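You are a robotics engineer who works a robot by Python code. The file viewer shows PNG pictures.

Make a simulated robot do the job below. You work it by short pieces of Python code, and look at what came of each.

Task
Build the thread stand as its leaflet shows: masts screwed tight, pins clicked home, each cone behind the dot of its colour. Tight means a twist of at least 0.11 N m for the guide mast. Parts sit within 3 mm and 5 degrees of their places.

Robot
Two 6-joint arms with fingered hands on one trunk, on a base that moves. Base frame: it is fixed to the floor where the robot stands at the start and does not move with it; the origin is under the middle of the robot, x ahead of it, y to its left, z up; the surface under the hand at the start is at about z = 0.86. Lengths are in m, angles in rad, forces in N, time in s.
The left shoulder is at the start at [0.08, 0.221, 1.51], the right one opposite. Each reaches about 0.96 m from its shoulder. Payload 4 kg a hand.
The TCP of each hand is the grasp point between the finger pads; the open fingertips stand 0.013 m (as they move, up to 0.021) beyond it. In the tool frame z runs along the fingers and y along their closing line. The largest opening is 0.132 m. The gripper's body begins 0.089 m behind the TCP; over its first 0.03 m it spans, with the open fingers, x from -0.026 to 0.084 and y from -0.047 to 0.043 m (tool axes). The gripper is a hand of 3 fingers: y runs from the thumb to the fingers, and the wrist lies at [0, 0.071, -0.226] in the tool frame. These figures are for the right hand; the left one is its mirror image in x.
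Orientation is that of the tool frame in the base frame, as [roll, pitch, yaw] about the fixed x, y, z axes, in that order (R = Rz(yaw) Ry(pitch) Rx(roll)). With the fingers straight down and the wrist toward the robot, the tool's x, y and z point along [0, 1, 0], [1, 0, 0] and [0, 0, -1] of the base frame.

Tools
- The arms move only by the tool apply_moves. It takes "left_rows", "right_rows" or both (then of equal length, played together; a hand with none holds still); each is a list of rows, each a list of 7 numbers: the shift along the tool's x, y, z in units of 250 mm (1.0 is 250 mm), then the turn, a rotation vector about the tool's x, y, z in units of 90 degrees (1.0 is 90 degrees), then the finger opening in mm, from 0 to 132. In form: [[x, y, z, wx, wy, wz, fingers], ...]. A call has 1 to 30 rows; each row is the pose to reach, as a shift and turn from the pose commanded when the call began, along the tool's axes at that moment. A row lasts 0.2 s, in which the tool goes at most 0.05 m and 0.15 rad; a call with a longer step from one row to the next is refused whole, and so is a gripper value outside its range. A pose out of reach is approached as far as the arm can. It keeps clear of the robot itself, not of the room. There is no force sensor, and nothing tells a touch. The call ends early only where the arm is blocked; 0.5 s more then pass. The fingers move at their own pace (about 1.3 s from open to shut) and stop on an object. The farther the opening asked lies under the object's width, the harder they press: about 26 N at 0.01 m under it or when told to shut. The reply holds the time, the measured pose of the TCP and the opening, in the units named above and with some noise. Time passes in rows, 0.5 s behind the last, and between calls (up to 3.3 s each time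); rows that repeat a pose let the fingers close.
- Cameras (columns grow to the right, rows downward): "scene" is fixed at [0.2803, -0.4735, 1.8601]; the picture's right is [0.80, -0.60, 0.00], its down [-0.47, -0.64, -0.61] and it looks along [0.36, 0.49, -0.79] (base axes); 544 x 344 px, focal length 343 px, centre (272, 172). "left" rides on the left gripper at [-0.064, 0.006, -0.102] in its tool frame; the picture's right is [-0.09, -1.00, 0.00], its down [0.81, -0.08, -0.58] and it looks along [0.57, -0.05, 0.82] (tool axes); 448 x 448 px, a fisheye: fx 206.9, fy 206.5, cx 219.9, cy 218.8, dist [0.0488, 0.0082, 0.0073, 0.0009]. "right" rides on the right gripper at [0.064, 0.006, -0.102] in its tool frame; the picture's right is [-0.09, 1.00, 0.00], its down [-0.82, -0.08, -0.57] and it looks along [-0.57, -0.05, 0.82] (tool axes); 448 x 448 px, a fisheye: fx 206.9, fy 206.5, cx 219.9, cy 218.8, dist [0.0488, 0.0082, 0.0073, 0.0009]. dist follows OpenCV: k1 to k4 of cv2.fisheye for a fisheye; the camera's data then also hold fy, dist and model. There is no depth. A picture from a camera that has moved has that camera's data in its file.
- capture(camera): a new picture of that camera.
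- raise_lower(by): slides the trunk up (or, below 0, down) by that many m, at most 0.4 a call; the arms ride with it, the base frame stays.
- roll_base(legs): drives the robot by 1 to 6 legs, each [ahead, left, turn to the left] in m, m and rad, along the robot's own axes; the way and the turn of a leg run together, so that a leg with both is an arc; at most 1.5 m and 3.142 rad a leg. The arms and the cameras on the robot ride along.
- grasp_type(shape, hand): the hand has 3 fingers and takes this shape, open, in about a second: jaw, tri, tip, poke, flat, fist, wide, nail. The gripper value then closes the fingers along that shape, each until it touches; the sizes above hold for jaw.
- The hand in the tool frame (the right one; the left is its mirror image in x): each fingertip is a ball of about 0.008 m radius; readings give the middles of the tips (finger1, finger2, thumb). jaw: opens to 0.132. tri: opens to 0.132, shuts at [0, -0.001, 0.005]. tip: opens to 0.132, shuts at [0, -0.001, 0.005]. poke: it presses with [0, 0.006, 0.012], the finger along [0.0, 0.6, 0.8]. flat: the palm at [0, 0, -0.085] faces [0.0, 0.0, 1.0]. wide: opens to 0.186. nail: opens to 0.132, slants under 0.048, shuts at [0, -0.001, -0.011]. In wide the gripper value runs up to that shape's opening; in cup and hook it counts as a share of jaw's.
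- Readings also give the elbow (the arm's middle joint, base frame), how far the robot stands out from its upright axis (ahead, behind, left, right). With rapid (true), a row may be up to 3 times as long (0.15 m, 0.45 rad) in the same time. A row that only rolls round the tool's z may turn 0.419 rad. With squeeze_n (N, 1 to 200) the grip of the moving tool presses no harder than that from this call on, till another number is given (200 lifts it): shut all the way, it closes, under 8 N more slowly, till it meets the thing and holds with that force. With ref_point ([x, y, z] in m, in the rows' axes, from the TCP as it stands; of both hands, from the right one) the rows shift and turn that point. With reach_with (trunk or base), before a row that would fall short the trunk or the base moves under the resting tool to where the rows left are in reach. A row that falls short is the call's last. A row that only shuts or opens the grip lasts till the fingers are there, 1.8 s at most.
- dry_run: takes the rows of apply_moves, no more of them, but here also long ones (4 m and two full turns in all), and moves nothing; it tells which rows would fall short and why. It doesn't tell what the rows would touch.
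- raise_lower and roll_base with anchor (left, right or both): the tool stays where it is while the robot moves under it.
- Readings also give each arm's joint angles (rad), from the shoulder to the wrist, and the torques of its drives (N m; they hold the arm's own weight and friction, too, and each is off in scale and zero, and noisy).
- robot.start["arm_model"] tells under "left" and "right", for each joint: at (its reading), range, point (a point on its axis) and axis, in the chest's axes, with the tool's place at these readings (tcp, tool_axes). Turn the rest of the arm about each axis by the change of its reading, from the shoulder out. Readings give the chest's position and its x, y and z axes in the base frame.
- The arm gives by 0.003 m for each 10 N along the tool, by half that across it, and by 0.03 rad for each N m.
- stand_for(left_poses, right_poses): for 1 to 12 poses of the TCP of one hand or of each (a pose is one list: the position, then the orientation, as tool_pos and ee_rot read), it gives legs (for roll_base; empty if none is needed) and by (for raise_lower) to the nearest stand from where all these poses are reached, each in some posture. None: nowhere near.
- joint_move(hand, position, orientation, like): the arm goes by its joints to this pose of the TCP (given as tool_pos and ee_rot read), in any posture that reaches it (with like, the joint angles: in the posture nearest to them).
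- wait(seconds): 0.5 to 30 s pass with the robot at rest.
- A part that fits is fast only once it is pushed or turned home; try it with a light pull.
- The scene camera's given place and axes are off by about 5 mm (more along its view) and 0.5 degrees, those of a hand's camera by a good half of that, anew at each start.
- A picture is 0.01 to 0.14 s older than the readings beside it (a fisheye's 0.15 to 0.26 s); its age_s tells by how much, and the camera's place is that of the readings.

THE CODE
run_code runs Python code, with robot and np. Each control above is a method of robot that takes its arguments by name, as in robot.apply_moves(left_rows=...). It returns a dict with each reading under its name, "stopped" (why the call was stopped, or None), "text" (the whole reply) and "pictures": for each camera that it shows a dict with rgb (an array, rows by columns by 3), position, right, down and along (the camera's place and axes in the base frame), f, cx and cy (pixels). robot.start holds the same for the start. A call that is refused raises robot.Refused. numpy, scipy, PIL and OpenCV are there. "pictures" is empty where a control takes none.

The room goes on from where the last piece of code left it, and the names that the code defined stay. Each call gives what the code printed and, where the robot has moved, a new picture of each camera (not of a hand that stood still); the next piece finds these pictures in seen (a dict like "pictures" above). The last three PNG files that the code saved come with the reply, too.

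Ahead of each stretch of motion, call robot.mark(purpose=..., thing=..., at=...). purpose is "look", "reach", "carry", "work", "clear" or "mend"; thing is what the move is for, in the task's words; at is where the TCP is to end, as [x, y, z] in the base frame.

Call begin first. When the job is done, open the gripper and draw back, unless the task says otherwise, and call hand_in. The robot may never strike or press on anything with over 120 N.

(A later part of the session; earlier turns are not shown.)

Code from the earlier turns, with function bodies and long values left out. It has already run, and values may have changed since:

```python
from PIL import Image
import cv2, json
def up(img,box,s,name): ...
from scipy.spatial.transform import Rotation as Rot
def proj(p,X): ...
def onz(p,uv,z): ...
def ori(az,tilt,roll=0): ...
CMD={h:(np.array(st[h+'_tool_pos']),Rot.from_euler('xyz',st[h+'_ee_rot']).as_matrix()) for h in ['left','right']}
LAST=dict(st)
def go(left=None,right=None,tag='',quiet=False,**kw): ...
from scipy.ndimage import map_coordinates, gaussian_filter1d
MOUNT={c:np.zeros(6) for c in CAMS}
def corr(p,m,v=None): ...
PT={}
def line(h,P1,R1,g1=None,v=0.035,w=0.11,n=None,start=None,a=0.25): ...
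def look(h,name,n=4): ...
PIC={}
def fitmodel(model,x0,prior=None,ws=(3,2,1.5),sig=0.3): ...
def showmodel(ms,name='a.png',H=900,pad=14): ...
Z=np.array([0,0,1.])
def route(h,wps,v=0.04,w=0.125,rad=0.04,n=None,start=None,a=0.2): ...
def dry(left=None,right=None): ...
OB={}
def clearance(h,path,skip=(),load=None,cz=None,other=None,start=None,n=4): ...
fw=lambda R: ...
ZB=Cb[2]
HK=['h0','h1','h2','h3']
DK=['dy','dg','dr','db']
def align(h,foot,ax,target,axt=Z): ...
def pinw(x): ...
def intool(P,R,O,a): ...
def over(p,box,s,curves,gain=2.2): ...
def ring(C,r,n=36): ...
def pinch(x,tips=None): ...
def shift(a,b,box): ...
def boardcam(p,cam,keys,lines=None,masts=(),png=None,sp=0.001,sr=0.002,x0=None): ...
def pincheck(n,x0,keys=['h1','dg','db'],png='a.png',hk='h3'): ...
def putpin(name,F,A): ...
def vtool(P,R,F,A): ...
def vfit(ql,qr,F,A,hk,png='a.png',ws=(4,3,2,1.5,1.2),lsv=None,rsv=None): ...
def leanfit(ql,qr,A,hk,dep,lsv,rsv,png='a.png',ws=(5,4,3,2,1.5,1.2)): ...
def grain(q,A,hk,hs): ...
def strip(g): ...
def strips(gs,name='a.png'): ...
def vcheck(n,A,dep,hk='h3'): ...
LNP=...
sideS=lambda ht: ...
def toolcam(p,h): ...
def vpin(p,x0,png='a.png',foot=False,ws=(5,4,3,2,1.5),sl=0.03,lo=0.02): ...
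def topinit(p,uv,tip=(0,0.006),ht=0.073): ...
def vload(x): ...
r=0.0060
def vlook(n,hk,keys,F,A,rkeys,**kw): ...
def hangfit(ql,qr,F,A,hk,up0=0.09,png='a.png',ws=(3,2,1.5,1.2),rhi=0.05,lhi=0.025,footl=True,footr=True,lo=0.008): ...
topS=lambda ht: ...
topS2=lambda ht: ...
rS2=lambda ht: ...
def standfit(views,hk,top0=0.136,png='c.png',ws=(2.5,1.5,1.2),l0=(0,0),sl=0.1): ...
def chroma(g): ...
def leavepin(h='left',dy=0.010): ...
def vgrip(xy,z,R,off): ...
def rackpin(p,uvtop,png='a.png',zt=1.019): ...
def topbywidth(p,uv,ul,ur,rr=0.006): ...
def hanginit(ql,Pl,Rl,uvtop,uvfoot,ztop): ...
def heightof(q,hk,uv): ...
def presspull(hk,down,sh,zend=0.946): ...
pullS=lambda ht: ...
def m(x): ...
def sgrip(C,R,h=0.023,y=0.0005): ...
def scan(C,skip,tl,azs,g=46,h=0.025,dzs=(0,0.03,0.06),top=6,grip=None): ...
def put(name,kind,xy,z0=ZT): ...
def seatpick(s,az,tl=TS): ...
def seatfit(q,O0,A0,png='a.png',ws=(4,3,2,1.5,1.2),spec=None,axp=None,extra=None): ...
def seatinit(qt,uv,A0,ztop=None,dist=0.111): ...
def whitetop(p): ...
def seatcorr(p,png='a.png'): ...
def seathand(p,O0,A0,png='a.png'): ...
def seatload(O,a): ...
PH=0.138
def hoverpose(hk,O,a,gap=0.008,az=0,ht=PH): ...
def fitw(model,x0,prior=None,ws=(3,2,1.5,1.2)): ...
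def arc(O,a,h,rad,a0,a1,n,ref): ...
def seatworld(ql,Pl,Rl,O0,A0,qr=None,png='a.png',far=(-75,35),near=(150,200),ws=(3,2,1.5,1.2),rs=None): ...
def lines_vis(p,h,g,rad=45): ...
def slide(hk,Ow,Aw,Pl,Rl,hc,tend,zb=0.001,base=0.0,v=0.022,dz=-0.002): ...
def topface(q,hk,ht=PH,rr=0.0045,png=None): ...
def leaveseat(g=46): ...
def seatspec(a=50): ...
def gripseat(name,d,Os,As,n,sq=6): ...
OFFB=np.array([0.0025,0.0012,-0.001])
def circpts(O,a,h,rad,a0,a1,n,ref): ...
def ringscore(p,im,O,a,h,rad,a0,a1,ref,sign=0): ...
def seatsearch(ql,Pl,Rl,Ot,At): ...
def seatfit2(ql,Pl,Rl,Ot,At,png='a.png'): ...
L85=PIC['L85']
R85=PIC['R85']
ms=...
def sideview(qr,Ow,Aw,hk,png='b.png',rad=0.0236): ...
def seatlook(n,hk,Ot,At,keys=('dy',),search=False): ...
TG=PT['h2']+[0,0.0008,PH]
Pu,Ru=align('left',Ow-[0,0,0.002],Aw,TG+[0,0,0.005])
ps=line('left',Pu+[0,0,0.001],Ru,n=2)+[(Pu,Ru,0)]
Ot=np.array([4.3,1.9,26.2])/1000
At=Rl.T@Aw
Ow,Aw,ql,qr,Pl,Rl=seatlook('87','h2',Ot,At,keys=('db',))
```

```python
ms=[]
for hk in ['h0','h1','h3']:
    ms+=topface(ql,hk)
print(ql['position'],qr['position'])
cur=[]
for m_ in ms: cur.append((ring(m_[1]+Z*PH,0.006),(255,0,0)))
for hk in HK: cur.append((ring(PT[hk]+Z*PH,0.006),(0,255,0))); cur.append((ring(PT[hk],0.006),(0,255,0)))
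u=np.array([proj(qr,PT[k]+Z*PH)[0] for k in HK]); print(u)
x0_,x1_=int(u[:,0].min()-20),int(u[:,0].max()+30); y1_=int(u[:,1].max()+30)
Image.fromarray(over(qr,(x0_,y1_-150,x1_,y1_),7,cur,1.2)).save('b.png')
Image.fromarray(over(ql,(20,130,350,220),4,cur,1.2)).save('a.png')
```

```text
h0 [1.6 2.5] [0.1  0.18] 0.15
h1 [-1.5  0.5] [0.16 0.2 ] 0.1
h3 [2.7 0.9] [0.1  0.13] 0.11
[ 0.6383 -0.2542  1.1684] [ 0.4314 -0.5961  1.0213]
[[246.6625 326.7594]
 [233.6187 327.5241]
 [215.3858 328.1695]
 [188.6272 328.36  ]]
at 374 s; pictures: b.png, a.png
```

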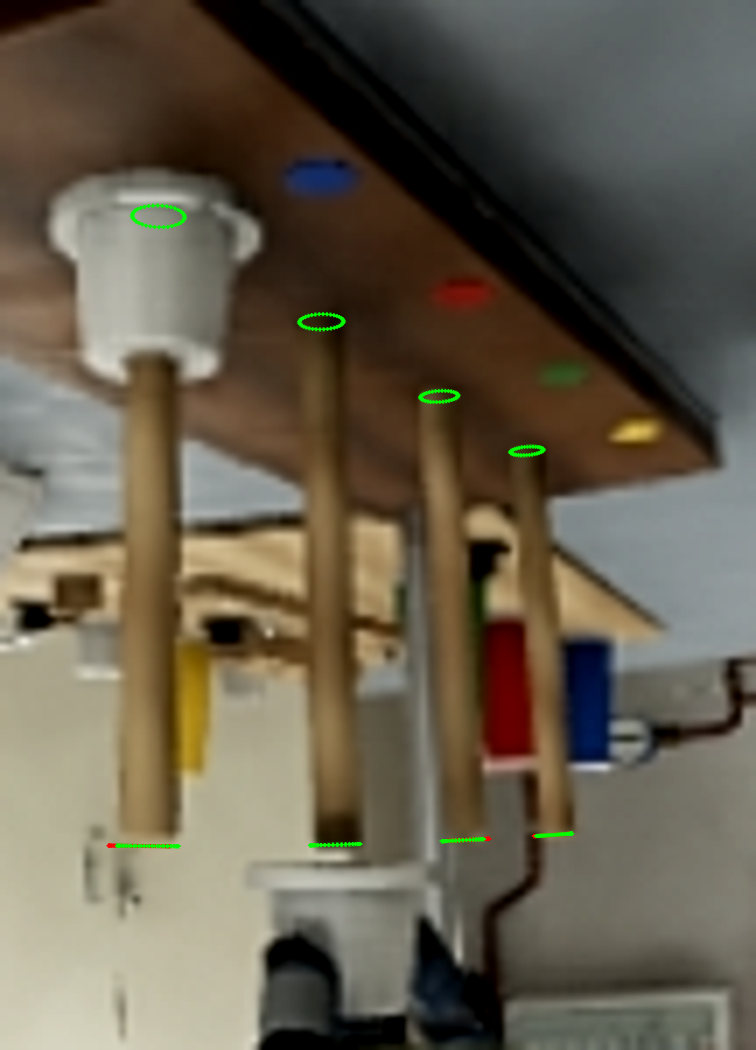

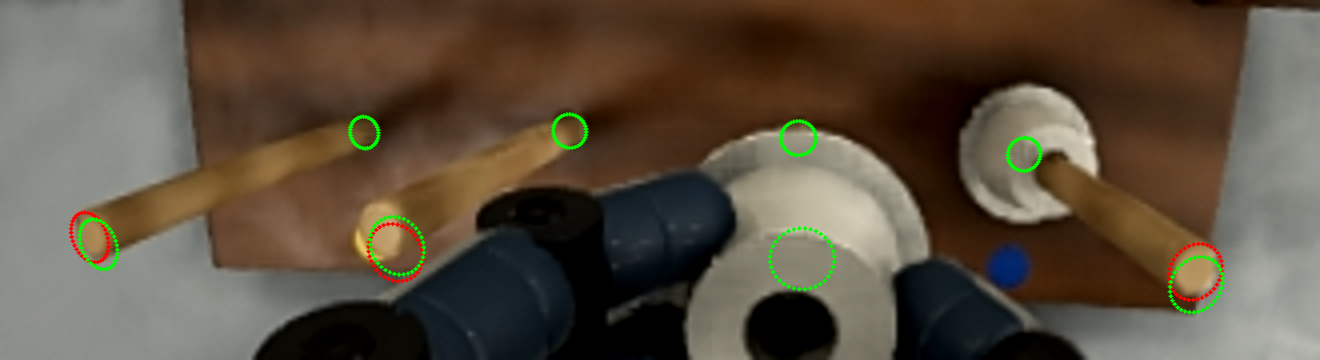

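```python
P0,R0c=CMD['left']; P1=P0+np.array([0.0014,-0.0008,0])
robot.mark(purpose='carry',thing='seat onto its pin',at=[float(P1[0]),float(P1[1]),float(ZB+0.022)])
path=[(P1,R0c,0)]+[(P1-Z*d,R0c,0) for d in (0.002,0.005,0.009,0.013,0.017,0.019)]
go(left=path,tag='seat2 on')
Ow,Aw,ql,qr,Pl,Rl=seatlook('88','h2',Ot,At,keys=('db',))
```

```text
left meas [ 0.5936 -0.2604  1.0347] err mm [ 2.7  2.6 -1.1] rot err mrad [-0.8  2.5  4.4] grip 0.0247 q [-0.98  0.82  0.    1.3   0.24 -1.44  2.53] tq [-1.59, 30.03, -0.8, 7.07, -0.29, 0.42, -0.25]
t 376.2 chest [0.1302, 0.0958, 1.3398]
L88 tcp [ 0.595  -0.2603  1.033 ] off cmd mm [ 4.1  2.7 -2.8] mrad [-2.4  1.7  4.8] | reading-cam [-1.4 -0.1  1.7]
R88 tcp [ 0.471  -0.5011  0.9539] off cmd mm [ 1.  -1.1  2.9] mrad [-6.5 -2.1  4. ] | reading-cam [-0.1 -1.3 -0.2]
d [ 1.   1.7  0.2 -1.8 -2.9  0. ] err 0.11 tcp-cmd [ 2.3  1.8 -2.2] mrad [0.1 3.8 3.6]
d [ 0.5 -0.9 -1.  -0.6  0.5 -0.7] err 0.08 tcp-cmd [-0.1 -2.1  2.7] mrad [-6.  -2.7  4.8]
search 70 70
sd [0.09 0.06 0.26 3.87 4.5 ] err 0.11 axis [0.005 0.004 1.   ] in hand [ 4.6  1.8 26.1] [11.1  0.5] tips above bottom 22.0
bottom - nominal pin top [  2.2   0.6 -13.5]
at 376 s; pictures: scene, left, a.png, b.png
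```

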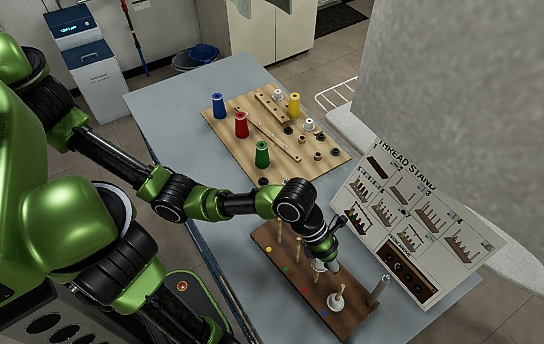

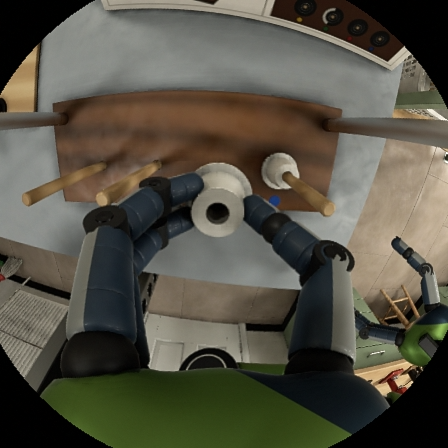

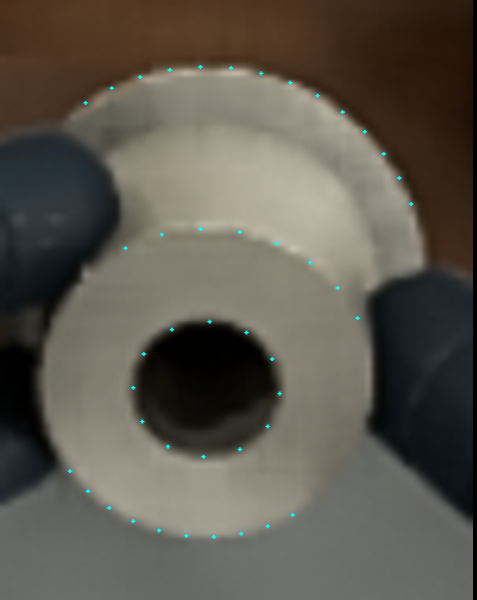

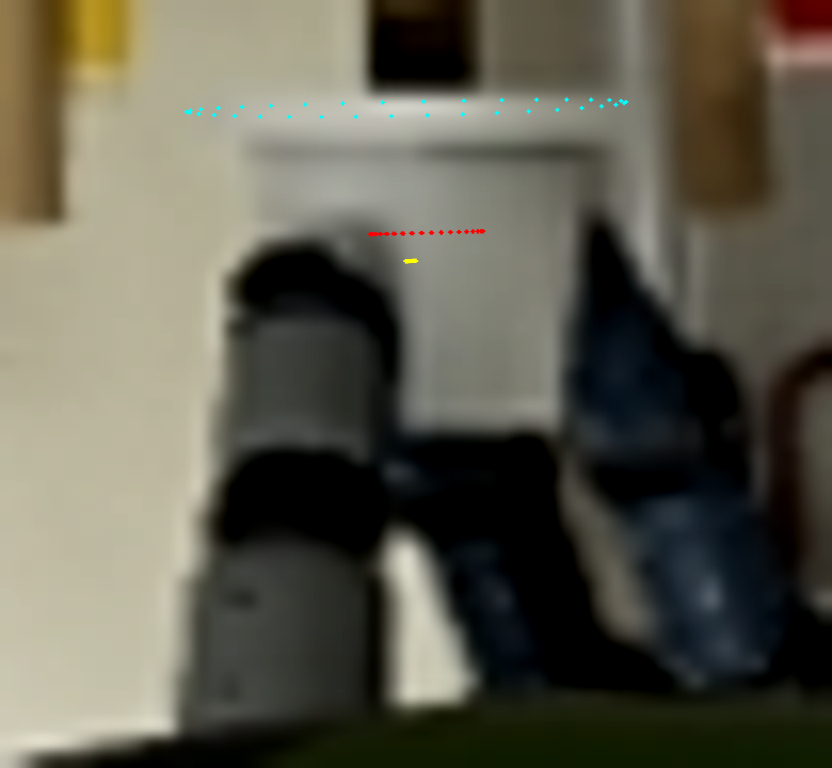

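```python
bias=np.array([0.0015,0.0003,0])
path=slide('h2',Ow-bias,Aw,Pl-bias,Rl,0.022,46,v=0.016)
Tp=PT['h2']+Z*PH; prev=CMD['left']
for P_,R_,g_ in path:
    print(P_.round(4),round(np.degrees(np.arccos(-R_[2,2])),1),'pin top in tool',((R_.T@(Tp-P_-OFFB))*1000).round(0),'step',round(np.linalg.norm(Rot.from_matrix(R_@prev[1].T).as_rotvec()),3)); prev=(P_,R_)
print(clearance('left',[(p_,r_,24) for p_,r_,g_ in path]))
dry(left=path)
```

```text
[ 0.5908 -0.263   1.0299] 11.0 pin top in tool [3. 2. 8.] step 0.0
[ 0.5906 -0.2631  1.0195] 11.0 pin top in tool [ 1.  2. -2.] step 0.0
[ 0.5899 -0.2633  1.0047] 15.9 pin top in tool [ -4.   2. -17.] step 0.085
[ 0.5891 -0.2634  0.9897] 23.5 pin top in tool [-13.   3. -29.] step 0.133
[ 0.5885 -0.2634  0.9746] 32.0 pin top in tool [-25.   3. -40.] step 0.148
[ 0.588  -0.2634  0.9595] 39.9 pin top in tool [-41.   3. -47.] step 0.138
[ 0.5876 -0.2634  0.9443] 45.8 pin top in tool [-56.   4. -53.] step 0.103
[ 0.5876 -0.2634  0.9295] 46.0 pin top in tool [-67.   4. -63.] step 0.004
[ 0.5876 -0.2634  0.9191] 46.0 pin top in tool [-75.   4. -70.] step 0.0
[ 0.5876 -0.2634  0.9132] 46.0 pin top in tool [-79.   4. -74.] step 0.0
left gaps mm [('p1', 3, 0), ('board', 11, 9), ('seat3', 18, 9), ('p0', 22, 3)]
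0.0031742367713365645
left rows 10 bad 0 max step [0.0152 0.1477]
['every row is in reach']
at 376 s; pictures: scene
```

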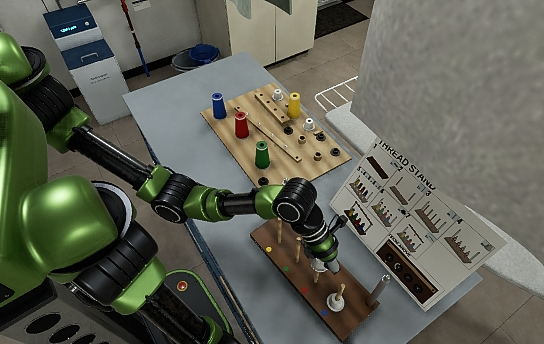

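```python
print({k:np.round(v[0] if isinstance(v,(list,tuple)) else 0,3).tolist() if k in('p0','p1','p2','p3') else None for k,v in OB.items() if k in('p0','p1','p2','p3')})
path=slide('h2',Ow-bias,Aw,Pl-bias,Rl,0.022,46,v=0.0135)
go(left=path,tag='seat2 down')
Lp=look('left','L89',4); Rp=look('right','R89',4)
qr,Pr,Rr=boardcam(Rp,'right',[k for k in DK],LNP)
cur=[(ring(PT[k]+Z*PH,0.006),(255,0,0)) for k in HK]+[(ring(PT['h2'],0.0236),(0,255,255))]
Image.fromarray(over(qr,(168,205,278,345),7,cur,1.2)).save('b.png')
```

```text
{'p0': [0.594, -0.34, 0.006, 0.871, 1.021], 'p1': [0.591, -0.26, 0.006, 0.871, 1.021], 'p2': [0.589, -0.18, 0.006, 0.871, 1.021], 'p3': [0.586, -0.099, 0.006, 0.871, 1.021]}
left meas [ 0.5888 -0.2621  0.9141] err mm [1.2 1.3 0.9] rot err mrad [-1.3  4.6  0.7] grip 0.0242 q [-1.17  0.51  0.    1.3  -0.35 -0.86  2.53] tq [-2.04, 23.44, -0.67, 6.12, -0.33, 0.73, -0.15]
t 379.0 chest [0.1301, 0.098, 1.3409]
L89 tcp [ 0.5894 -0.2614  0.9125] off cmd mm [ 1.8  2.  -0.7] mrad [-1.5  3.4  1.6] | reading-cam [-0.6 -0.7  1.6]
R89 tcp [ 0.4709 -0.5009  0.9542] off cmd mm [ 0.9 -0.9  3.2] mrad [-6.7 -2.3  4. ] | reading-cam [-0.1 -1.3 -0.3]
d [ 0.4 -1.  -0.8 -0.5  0.7 -0.5] err 0.09 tcp-cmd [-0.1 -1.8  2.8] mrad [-6.3 -2.6  4.8]
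at 379 s; pictures: scene, left, b.png
```

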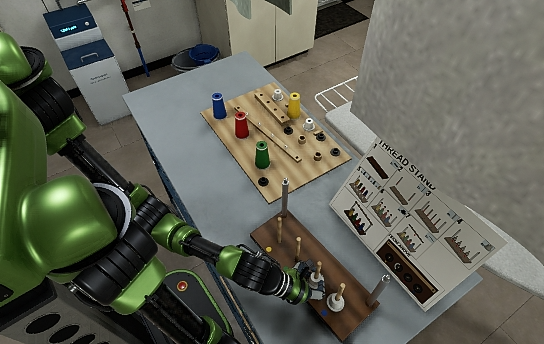

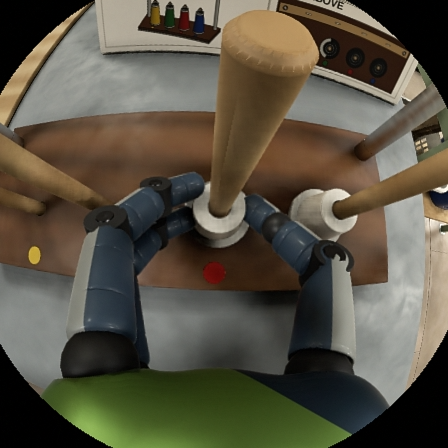

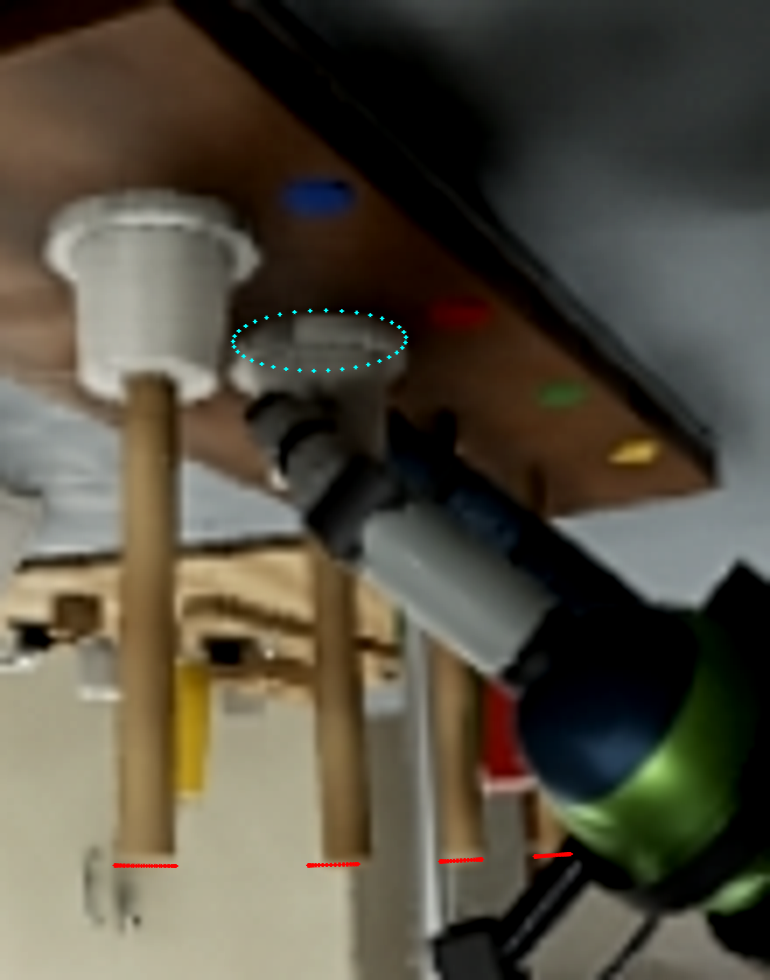

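```python
ql,Pl,Rl=boardcam(Lp,'left',['dr','dy'],lines_vis(Lp,'left',24))
def pinfit(ql,qr,hk,x0=(0,0),h0=0.06,png='a.png',rsp=None):
    def m(x):
        a=np.r_[x[:2],PH]; a/=np.linalg.norm(a); o=[]
        if ql is not None: o.append((ql,PT[hk],a,[('s',h0,r,0.13,r,1,8),('s',h0,r,0.13,r,-1,8)]))
        if qr is not None: o.append((qr,PT[hk],a,rsp or [('s',0.1,r,0.134,r,1,8),('s',0.1,r,0.134,r,-1,8)]))
        return o
    x,sd,e=fitmodel(m,x0,ws=(5,3,2,1.5)); print(hk,'top off mm',(x*1000).round(1),(sd*1000).round(2),round(e,2))
    if png: showmodel(m(x),png,H=500,pad=12)
    return x
T=onz(ql,[268,40],ZB+PH); print(T-PT['h2'])
x=pinfit(ql,qr,'h2',(T-PT['h2']).ravel()[:2])
```

```text
d [ 0.7 -0.2 -2.7 -1.1 -2.  -0.1] err 0.08 tcp-cmd [1.4 1.6 2. ] mrad [0.4 4.7 2.1]
[[-0.0078 -0.0021  0.138 ]]
h2 top off mm [-5.4 -3. ] [0.09 0.04] 0.12
at 379 s; pictures: a.png
```

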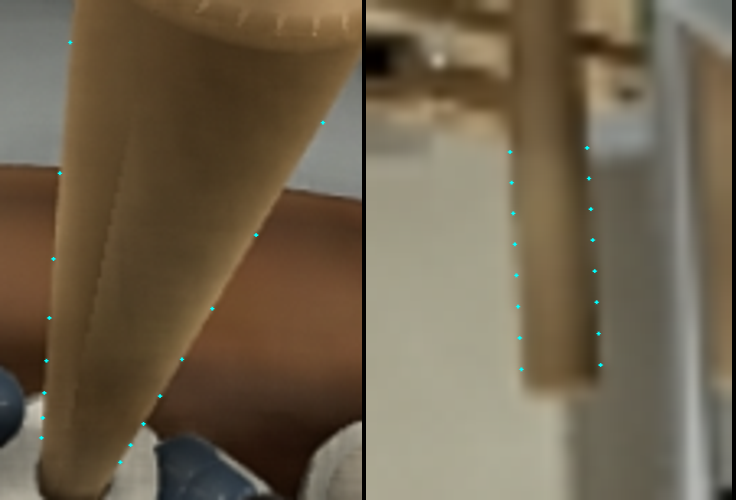

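```python
P0,R0c=CMD['left']; ax=np.cross(R0c[:,2],-Z); ax/=np.linalg.norm(ax)
R1=Rot.from_rotvec(ax*np.radians(2.5)).as_matrix()@R0c; Ct=np.array([0,0,0.0045]); P1=P0+R0c@Ct-R1@Ct+[0.0012,0.0007,-0.003]
print(np.degrees(np.arccos(-R1[2,2])))
go(left=[(P1,R1,0),(P1,R1,0),(P1,R1,38)],tag='seat2 set')
Lp=look('left','L90',4); Rp=look('right','R90',4)
qr,Pr,Rr=boardcam(Rp,'right',[k for k in DK],LNP); ql,Pl,Rl=boardcam(Lp,'left',['dr','dy'],lines_vis(Lp,'left',38))
cur=[(ring(PT[k]+Z*PH,0.006),(255,0,0)) for k in HK]+[(ring(PT['h2'],0.0236),(0,255,255))]
Image.fromarray(over(qr,(168,205,278,345),7,cur,1.2)).save('b.png')
```

```text
43.50000000000001
left meas [ 0.5908 -0.2606  0.91  ] err mm [ 1.9  2.1 -0.4] rot err mrad [-0.7  3.   1. ] grip 0.0383 q [-1.15  0.51  0.    1.3  -0.3  -0.88  2.52] tq [-1.01, 26.34, -1.03, 7.11, -0.72, 0.7, -0.34]
t 380.5 chest [0.1304, 0.0975, 1.3408]
L90 tcp [ 0.5914 -0.2618  0.9085] off cmd mm [ 2.4  0.9 -1.8] mrad [-1.8  2.8  0.7] | reading-cam [-0.6  1.2  1.5]
R90 tcp [ 0.4709 -0.5011  0.954 ] off cmd mm [ 0.9 -1.1  3. ] mrad [-6.5 -2.1  3.9] | reading-cam [ 0.  -1.3 -0.2]
d [ 0.5 -0.8 -1.  -0.7  0.9 -0.7] err 0.08 tcp-cmd [-0.2 -2.   2.9] mrad [-5.9 -2.6  5. ]
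d [-0.7  1.3 -0.  -0.  -0.5 -0.4] err 0.07 tcp-cmd [ 1.1  1.6 -2. ] mrad [-1.5  2.9  1.1]
at 381 s; pictures: scene, left, b.png
```

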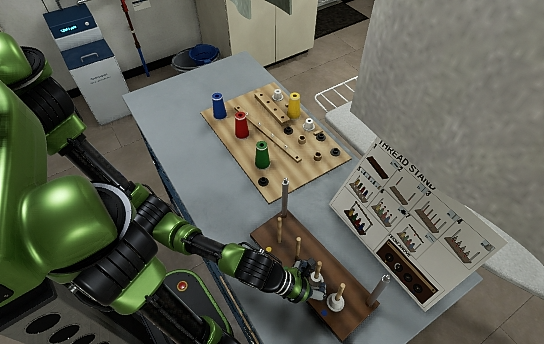

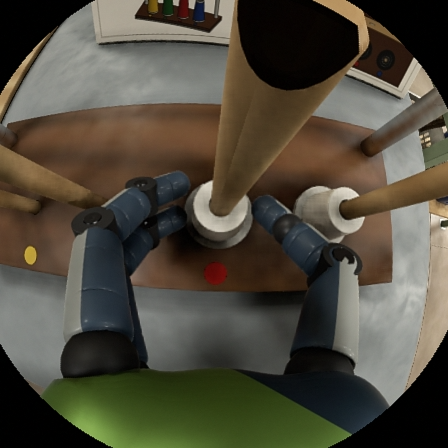

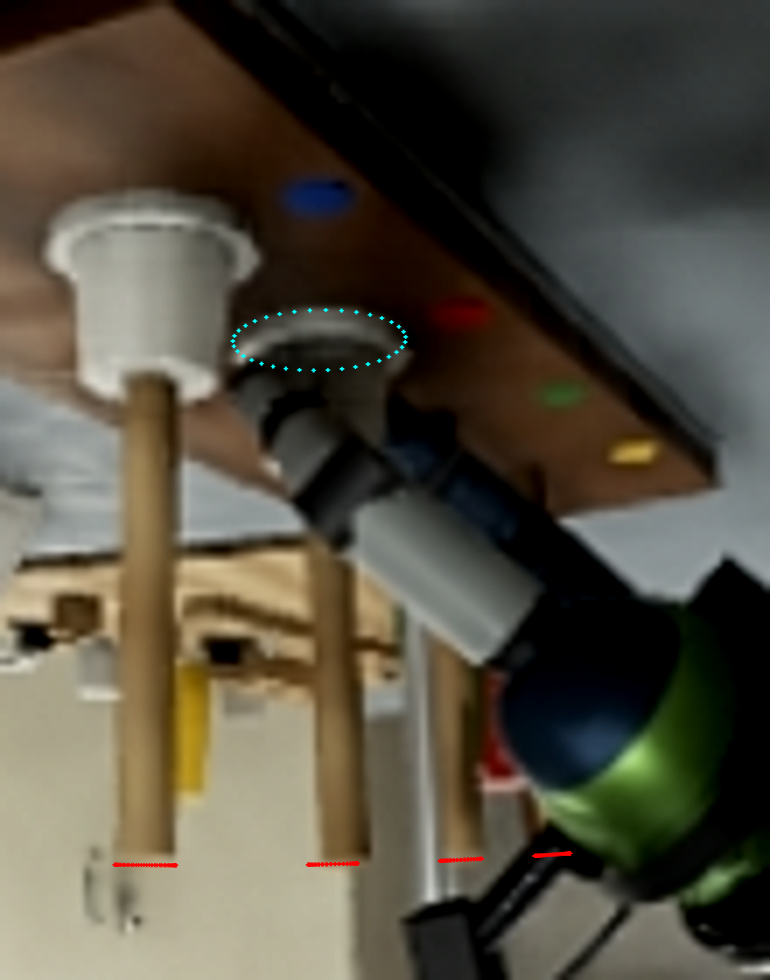

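```python
x=pinfit(ql,qr,'h2',x,png='a.png')
put('seat2','seat',PT['h2'],ZB)
print(list(OB.keys()))
PC,RC=seatpick('C',36,30); print(PC)
P0,R0c=CMD['left']; f=fw(R0c)
lv=[(P0+Z*0.004,R0c,44),(P0+Z*0.018-f*0.002,R0c,46),(P0+Z*0.045-f*0.006,R0c,46)]
wps=[(np.array([0.578,-0.258,1.075]),ori(0,36),46),(np.array([0.565,0.02,1.075]),ori(8,25),46),(np.array([0.68,0.15,1.075]),ori(20,25),48),(PC+[-0.03,-0.015,0.11],ori(34,30),50),(PC+[0,0,0.05],RC,50),(PC+Z*0.012,RC,50)]
path=lv+route('left',wps,start=lv[-1],v=0.045,rad=0.03)
path+=[(PC+Z*0.004,RC,50),(PC+Z*0.001,RC,50),(PC,RC,50)]
print(len(path)); clearance('left',path,n=7); dry(left=path[:30])
```

```text
h2 top off mm [-4.8 -3.1] [0.07 0.03] 0.13
['blue', 'red', 'green', 'yellow', 'seatC', 'seatD', 'capA', 'capB', 'capC', 'capD', 'mast1', 'mast2', 'cup1', 'cup2', 'bar', 'rack', 'rest1', 'rest2', 'p0', 'p1', 'p2', 'p3', 'seat3', 'seat2']
[0.9924 0.2289 0.8981]
32
left gaps mm [('seat2', 1, 0), ('p1', 7, 0), ('seatC', 8, 31), ('rest2', 10, 31), ('seat3', 10, 0), ('board', 11, 0), ('table', 11, 31)]
left rows 30 bad 0 max step [0.0441 0.0533]
['every row is in reach']
at 381 s; pictures: scene, a.png
```

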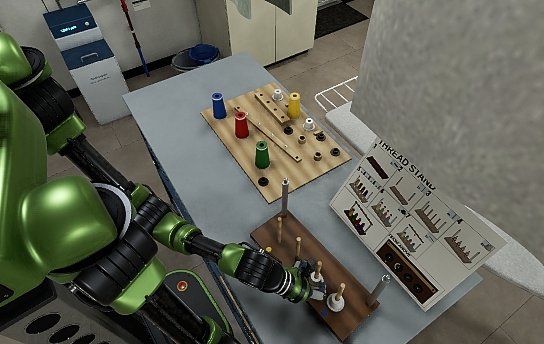

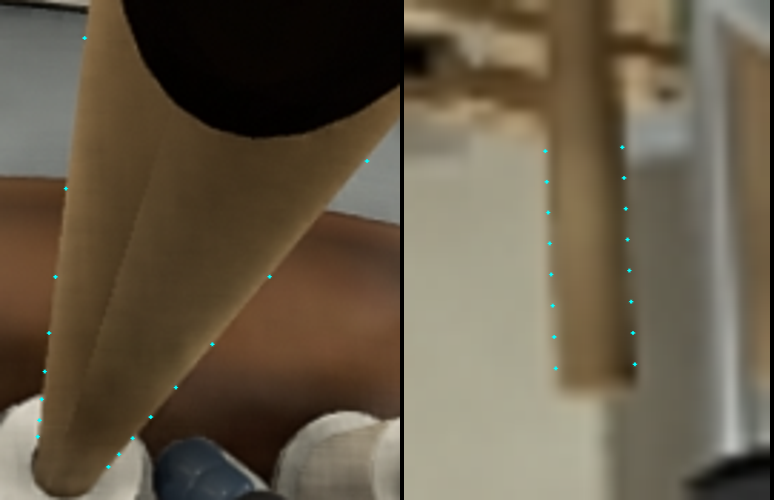

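```python
robot.mark(purpose='clear',thing='seat on its pin',at=[0.578,-0.258,1.075])
full=lv+route('left',wps,start=lv[-1],v=0.043,rad=0.03)+[(PC+Z*0.004,RC,50),(PC+Z*0.001,RC,50),(PC,RC,50)]
k=next(i for i,p_ in enumerate(full) if p_[0][2]>1.065); print(len(full),k)
if len(full)<=30:
    robot.mark(purpose='reach',thing='third seat',at=[float(v) for v in PC]); go(left=full,tag='to seatC')
else:
    r1=lv+line('left',[0.578,-0.255,1.07],ori(0,36),46,v=0.04,start=lv[-1])
    r2=route('left',wps[1:],start=r1[-1],v=0.044,rad=0.03)+[(PC+Z*0.004,RC,50),(PC+Z*0.001,RC,50),(PC,RC,50)]
    print(len(r1),len(r2)); assert len(r2)<=30
    assert clearance('left',r1+r2,skip=('seat2',))>0.005
    go(left=r1,tag='leave seat2',quiet=True)
    robot.mark(purpose='reach',thing='third seat',at=[float(v) for v in PC]); go(left=r2,tag='to seatC')
p=look('left','L91',6); d,Os,As=seatcorr(p)
```

```text
33 7
7 26
left gaps mm [('p1', 7, 0), ('seatC', 8, 32), ('rest2', 10, 32), ('seat3', 10, 0)]
left meas [0.9955 0.2327 0.8956] err mm [ 3.1  3.8 -2.5] rot err mrad [-0.1  6.9  0.6] grip 0.0489 q [-0.14  0.89  0.    0.67  0.28 -0.76  2.03] tq [-0.7, 31.71, -1.23, 7.6, -0.13, 0.52, -0.33]
t 388.2 chest [0.1318, 0.0994, 1.3409]
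L91 tcp [0.9943 0.2315 0.8948] off cmd mm [ 1.8  2.6 -3.3] mrad [1.2 5.6 0.1] | reading-cam [1.2 1.2 0.8]
top px [219.  204.5] 31.6
sd [0.38 0.09 0.73 5.92 5.8 ] err 0.13
seat bottom in tool [0.4 3.8 6.6] shift needed (world mm) [-1.4  3.1 21. ] tilt [  9.1 -19.6]
at 388 s; pictures: scene, left, a.png
```

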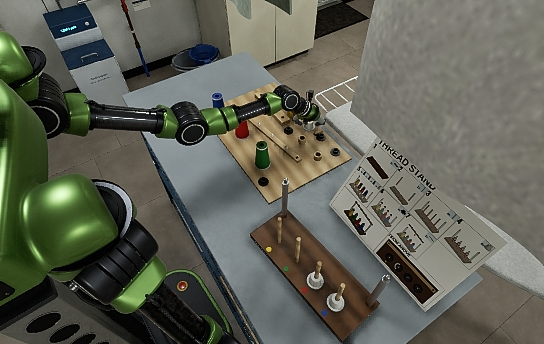

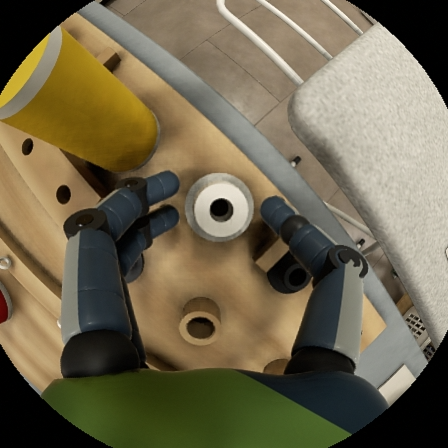

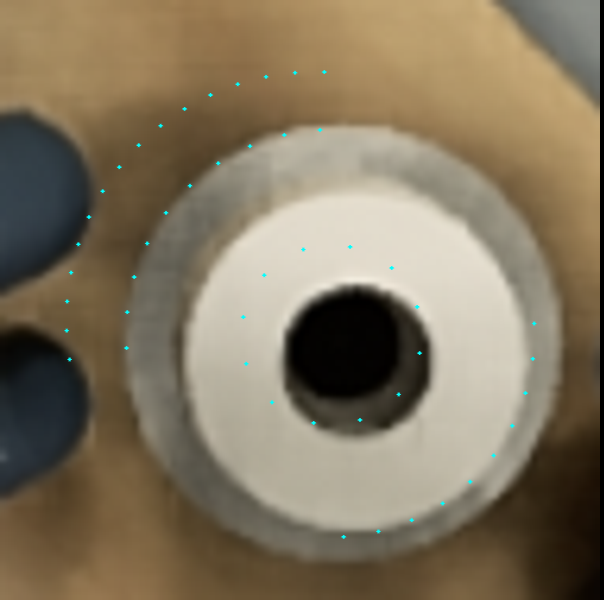

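```python
def seatopen(p,png='a.png',h=0.023):
    P,R=p['tcp']; q=corr(p,MOUNT['left'],np.zeros(6)); A0=R.T@Z; want=np.array([0,0.0005,0.0045])-A0*h
    O,a=seatsearch(q,P,R,want,A0)
    def m(x): return [(q,x,Z,[('c',0.035,0.0146,0,330,18),('c',0.035,0.0064,0,330,12),('c',0.0048,0.0236,0,330,24)])]
    x,sd,e=fitmodel(m,O,ws=(3,2,1.5,1.2)); showmodel(m(x),png,H=600,pad=10)
    d=x-(P+R@want); print('bottom world',x.round(4),'shift needed',(d*1000).round(1),'sd',(sd*1000).round(2),round(e,2)); return d,R.T@(x-P),A0
d,Os,As=seatopen(p)
```

```text
search 70 68
bottom world [0.9942 0.2318 0.8711] shift needed [-1.6 -1.4  3.3] sd [0.04 0.04 0.21] 0.12
at 388 s; pictures: a.png
```

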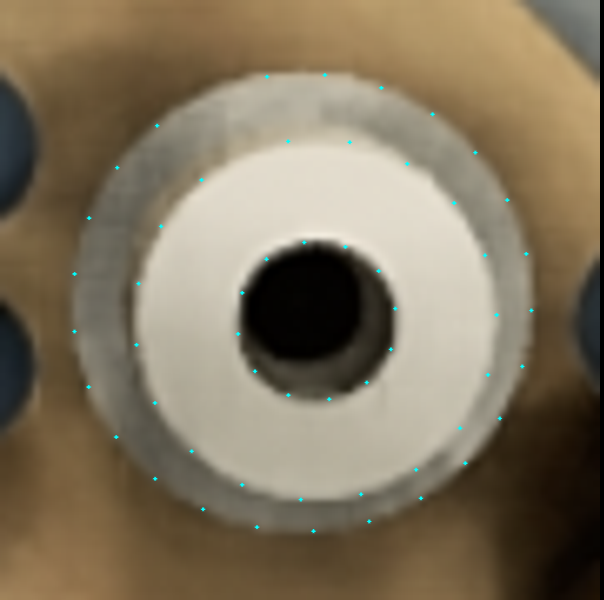

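```python
P0,R0c=CMD['left']; P1=P0+[-0.0016,-0.0014,0.0012]
robot.mark(purpose='reach',thing='third seat',at=[float(v) for v in P1])
go(left=[(P1,R0c,38),(P1,R0c,0)],tag='grip seatC',squeeze_n=6); print(LAST['left_fingertips'])
p=look('left','L92',4); Pl,Rl=p['tcp']; ql=corr(p,MOUNT['left'],np.zeros(6))
Ow,Aw=seatfit2(ql,Pl,Rl,np.array([0,0.0005,0.0045])-As*0.022,As)
```

```text
left meas [0.9921 0.2299 0.8967] err mm [ 1.3  2.4 -2.6] rot err mrad [-0.1  6.9  0.6] grip 0.0246 q [-0.14  0.89  0.    0.69  0.28 -0.77  2.04] tq [-0.92, 32.16, -0.86, 6.74, -0.15, 0.59, -0.39]
t 389.7 chest [0.1318, 0.0993, 1.3409]
[[-0.0122, 0.0196, 0.0053], [0.012, 0.0211, 0.0046], [0.0, -0.0212, 0.004]]
L92 tcp [0.9941 0.2308 0.8954] off cmd mm [ 3.2  3.3 -3.9] mrad [ 0.3  5.5 -1. ] | reading-cam [-2.  -0.9  1.3]
search 70 66
sd [ 0.29  0.44  0.37 21.58 30.53] err 0.13 axis [0.139 0.062 0.988] in hand [14.6  2.2 19.8] [38.3 -1.6] tips above bottom 21.2
at 390 s; pictures: scene, left, a.png
```

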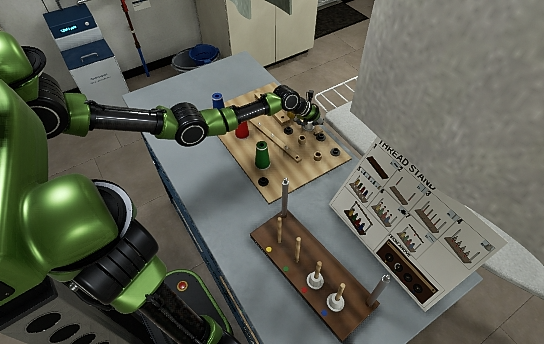

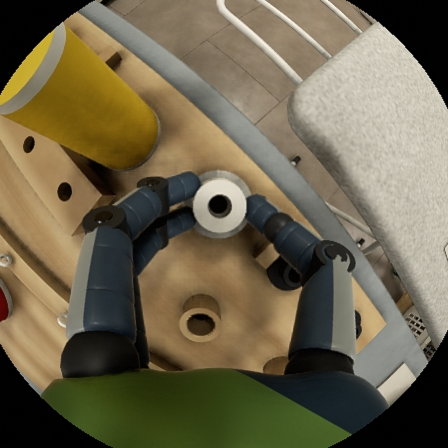

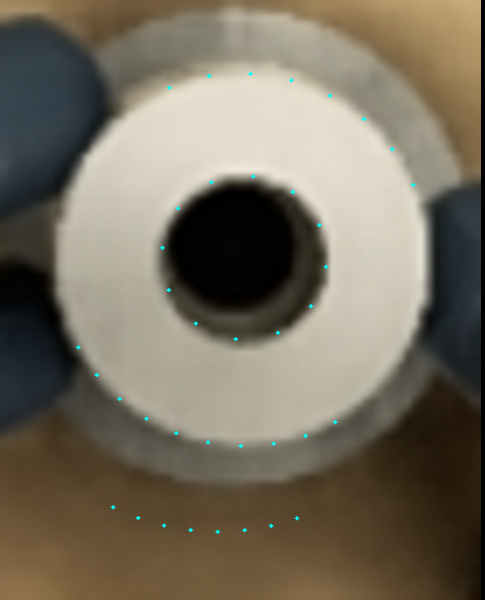

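```python
def seatfit3(ql,Pl,Rl,Ot,At,png='a.png'):
    """bore search, then tilt search scored on both flange arcs"""
    im=cv2.GaussianBlur(ql['rgb'].astype(np.float32),(0,0),0.7); ref=Rl[:,2]; A0=Rl@At; T0=Pl+Rl@(Ot+At*0.035); best=(-1,None)
    for i in np.arange(-0.009,0.0091,0.001):
        for j in np.arange(-0.005,0.0051,0.001):
            T=T0+ql['down']*i+ql['right']*j; s=ringscore(ql,im,T,A0,0,0.0064,0,340,ref,1)
            if s>best[0]: best=(s,T)
    T=best[1]
    def m(x): return [(ql,x,A0,arc(x,A0,0,0.0064,0,330,12,ref)+arc(x,A0,0,0.0146,-60,30,8,ref)+arc(x,A0,0,0.0146,125,215,10,ref))]
    T,sd,e=fitmodel(m,T,ws=(3,2,1.5)); b2=(-1,None)
    for i in np.arange(-0.4,0.2,0.02):
        for j in np.arange(-0.1,0.101,0.02):
            a=A0-ql['down']*i+ql['right']*j; a/=np.linalg.norm(a); at=Rl.T@a; tl=np.degrees(np.arctan2(-at[0],-at[2]))
            s=[ringscore(ql,im,T,a,-0.0302,0.0236,-50,30,ref,-1)] if tl<36 else []
            if tl>22: s.append(ringscore(ql,im,T,a,-0.0302,0.0236,150,210,ref,-1))
            s=np.mean(s)*(1.3 if len(s)==2 else 1)*(1 if tl<38 else 0.5)
            if s>b2[0]: b2=(s,a,tl)
    a=b2[1]; tl=b2[2]; print('search',round(best[0]),round(b2[0]),round(tl,1))
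    return seatworld(ql,Pl,Rl,T-a*0.035,a,None,png=png,far=(-55,35) if tl<36 else None,near=(155,210) if tl>22 else None,ws=(2,1.5,1.2))
Ow,Aw=seatfit3(ql,Pl,Rl,np.array([0,0.0005,0.0045])-As*0.022,As)
```

```text
search 70 68 29.7
sd [0.04 0.06 0.22 2.73 3.52] err 0.11 axis [-0.005  0.006  1.   ] in hand [10.5  0.9 22.7] [29.7  0.6] tips above bottom 21.0
at 390 s; pictures: a.png
```

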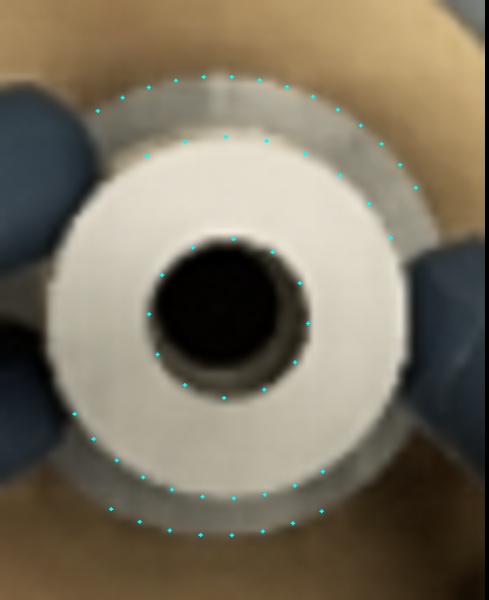

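```python
Ot=Rl.T@(Ow-Pl); At=Rl.T@Aw
Ph,Rh=hoverpose('h1',Ot,At,0.018); print(Ph)
P0,R0c=CMD['left']; OB.pop('seatC')
wps=[(P0+[-0.004,-0.002,0.05],R0c,0),(P0+[-0.04,-0.02,0.125],ori(34,30),0),(np.array([0.68,0.15,1.08]),ori(18,30),0),(np.array([0.572,0.02,1.08]),ori(6,30),0),(Ph+[-0.004,0.03,0.018],Rh,0),(Ph+Z*0.004,Rh,0)]
path=route('left',wps,v=0.038,rad=0.025)+[(Ph+Z*0.001,Rh,0),(Ph,Rh,0)]
print(len(path)); c=clearance('left',path,load=seatload(Ot,At),n=6); ok=dry(left=path)
if ok and len(path)<=30:
    robot.mark(purpose='carry',thing='third seat',at=[float(v) for v in Ph])
    go(left=path,tag='seatC to h1')
    def seatlook(n,hk,Ot,At,keys=('db',)):
        Lp=look('left','L'+n,6); Rp=look('right','R'+n,4)
        ql,Pl,Rl=boardcam(Lp,'left',list(keys),lines_vis(Lp,'left',24)); qr,Pr,Rr=boardcam(Rp,'right',[k for k in DK],LNP)
        Ow,Aw=seatfit3(ql,Pl,Rl,Ot,At); print('bottom - nominal pin top',((Ow-PT[hk]-Z*PH)*1000).round(1)); sideview(qr,Ow,Aw,hk)
        return Ow,Aw,ql,qr,Pl,Rl
    Ow,Aw,ql,qr,Pl,Rl=seatlook('93','h1',Ot,At,keys=('db',))
```

```text
[ 0.584  -0.182   1.0647]
27
left gaps mm [('table', 11, 0), ('rest2', 17, 0), ('p2', 21, 26), ('yellow', 30, 0), ('capB', 30, 0), ('capC', 31, 0)]
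left rows 27 bad 0 max step [0.0373 0.0462]
['every row is in reach']
left meas [ 0.5875 -0.1791  1.0646] err mm [ 3.5  2.9 -0.1] rot err mrad [0.7 4.5 3.1] grip 0.0239 q [-1.01  0.58  0.    1.78  0.01 -1.52  2.4 ] tq [-1.47, 24.48, -0.98, 6.01, -0.45, 0.69, -0.35]
t 395.5 chest [0.1307, 0.0978, 1.3407]
L93 tcp [ 0.5875 -0.1805  1.0626] off cmd mm [ 3.5  1.5 -2.1] mrad [-0.6  4.2  1.2] | reading-cam [0.  1.4 2. ]
R93 tcp [ 0.471  -0.5009  0.954 ] off cmd mm [ 1.  -0.9  3. ] mrad [-6.6 -2.   4. ] | reading-cam [-0.1 -1.3 -0.2]
d [-0.4  1.4 -0.8 -1.7 -0.2 -1.4] err 0.12 tcp-cmd [ 1.9  1.7 -1.2] mrad [-0.5  6.   2.6]
d [ 0.4 -1.1 -1.  -0.6  0.7 -0.7] err 0.08 tcp-cmd [-0.  -2.   2.6] mrad [-6.1 -2.5  4.9]
search 70 69 26.2
sd [0.04 0.06 0.26 2.37 4.11] err 0.1 axis [-0.053 -0.019  0.998] in hand [ 9.3  1.3 23.8] [26.3 -0.5] tips above bottom 21.4
bottom - nominal pin top [ 0.9  0.9 17.5]
at 395 s; pictures: scene, left, a.png, b.png
```

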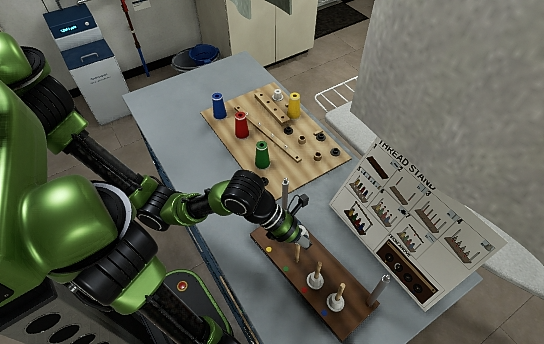

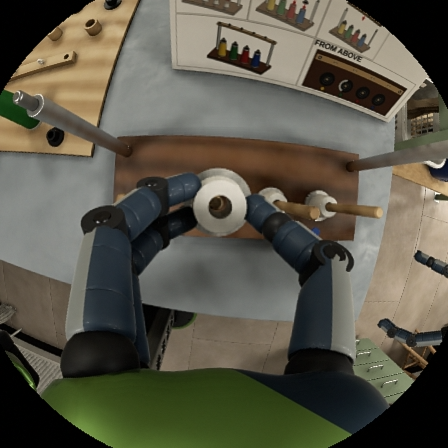

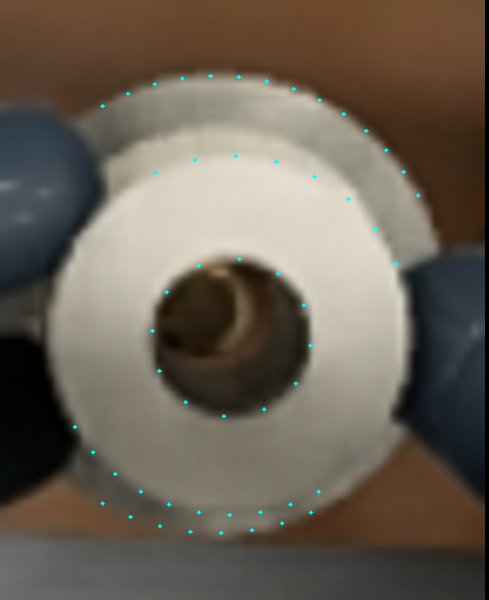

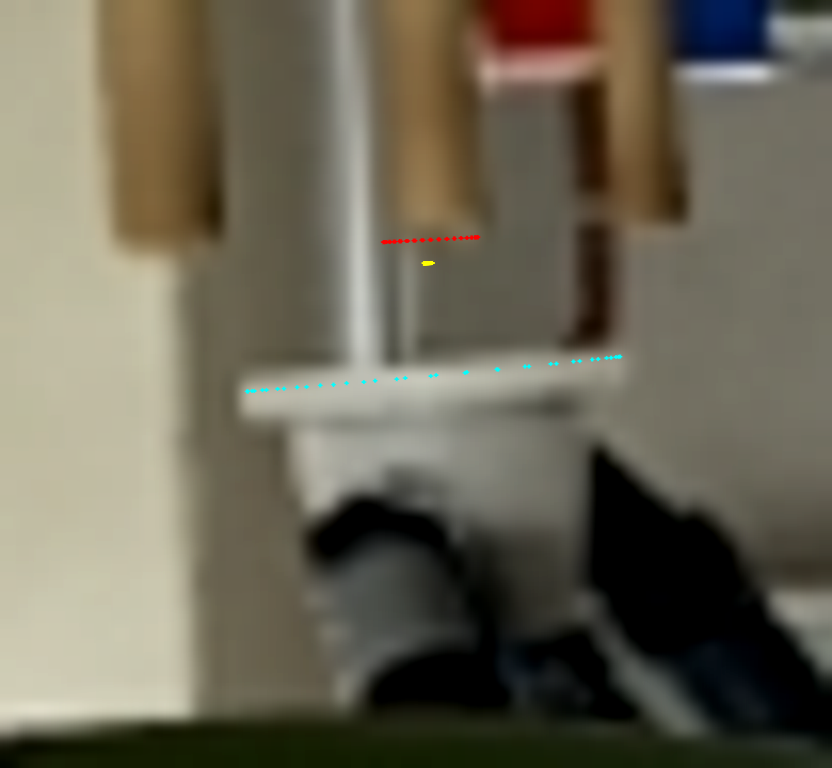

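```python
u=proj(ql,Ow)[0]; print(u)
box=(int(u[0])-14,int(u[1])-14,int(u[0])+14,int(u[1])+14)
for off in [(0,0)]:
    pass
T=PT['h1']+Z*PH
Image.fromarray(over(ql,box,24,[(ring(T+[0.0005,0.003,0],0.0045),(255,0,0)),(ring(T+[0.0005,0.003,0],0.006),(255,0,0)),(circpts(Ow,Aw,0,0.0064,0,350,36,np.array([1.,0,0])),(0,255,255))],2.0)).save('a.png')
topface(ql,'h3'); 
print(onz(ql,u,T[2])-T)
```

```text
[217.5663 201.6365]
h3 [0.2 1.1] [0.08 0.17] 0.09
[[0.0005 0.0005 0.    ]]
at 395 s; pictures: a.png
```

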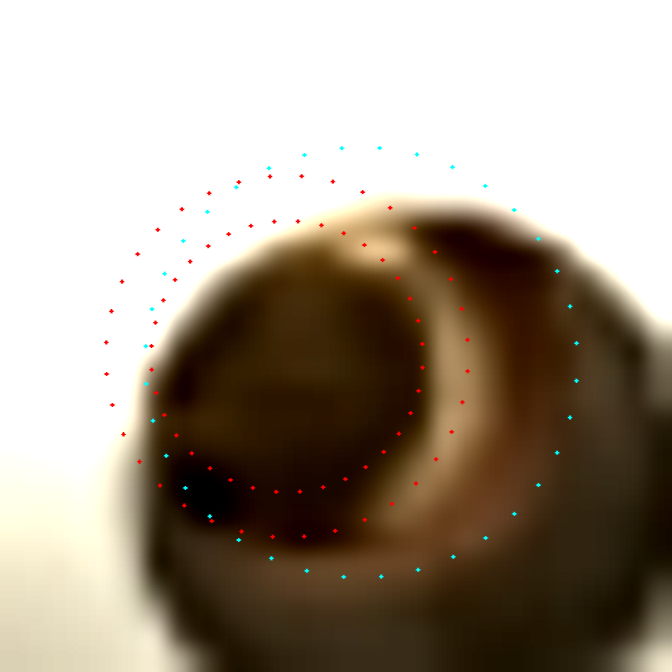

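```python
Tt=T+[-0.0001,0.0026,0]
P1,R1=align('left',Ow,Aw,Tt+Z*0.004)
path=line('left',P1+Z*0.002,R1,n=4)+[(P1+Z*0.0005,R1,0),(P1,R1,0)]
go(left=path,tag='seatC near')
Ot=Rl.T@(Ow-Pl); At=Rl.T@Aw
Ow,Aw,ql,qr,Pl,Rl=seatlook('94','h1',Ot,At,keys=('db',))
def boreview(ql,Ow,Aw,Tt,png='c.png',gain=2.0):
    u=proj(ql,Ow)[0]; box=(int(u[0])-14,int(u[1])-14,int(u[0])+14,int(u[1])+14)
    Image.fromarray(over(ql,box,24,[(ring(Tt,0.0045),(255,0,0)),(ring(Tt,0.006),(255,0,0)),(circpts(Ow,Aw,0,0.0064,0,350,36,np.array([1.,0,0])),(0,255,255))],gain)).save(png)
boreview(ql,Ow,Aw,Tt)
```

```text
left meas [ 0.5864 -0.1786  1.051 ] err mm [ 1.9  1.2 -0.5] rot err mrad [0.2 2.3 2.8] grip 0.0239 q [-0.99  0.56  0.    1.77  0.06 -1.52  2.42] tq [-1.45, 24.23, -0.83, 6.24, -0.43, 0.65, -0.32]
t 396.9 chest [0.1307, 0.0977, 1.3406]
L94 tcp [ 0.5871 -0.1782  1.049 ] off cmd mm [ 2.6  1.7 -2.5] mrad [0.9 2.  3.7] | reading-cam [-0.7 -0.4  2. ]
R94 tcp [ 0.4709 -0.5011  0.9539] off cmd mm [ 0.9 -1.1  2.9] mrad [-6.4 -2.1  3.9] | reading-cam [ 0.  -1.3 -0.2]
d [ 0.3  1.  -1.4 -1.5 -0.2  0.7] err 0.12 tcp-cmd [ 1.7  1.3 -0.9] mrad [0.8 3.4 2.9]
d [ 0.4 -0.9 -0.9 -0.5  0.6 -0.8] err 0.08 tcp-cmd [-0.  -2.1  2.6] mrad [-6.  -2.7  4.8]
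search 70 65 25.0
sd [0.04 0.06 0.26 2.44 4.12] err 0.1 axis [-0.011 -0.001  1.   ] in hand [ 9.2  1.5 24. ] [25.9 -0.4] tips above bottom 21.6
bottom - nominal pin top [0.  2.4 4.2]
at 397 s; pictures: scene, left, a.png, b.png, c.png
```

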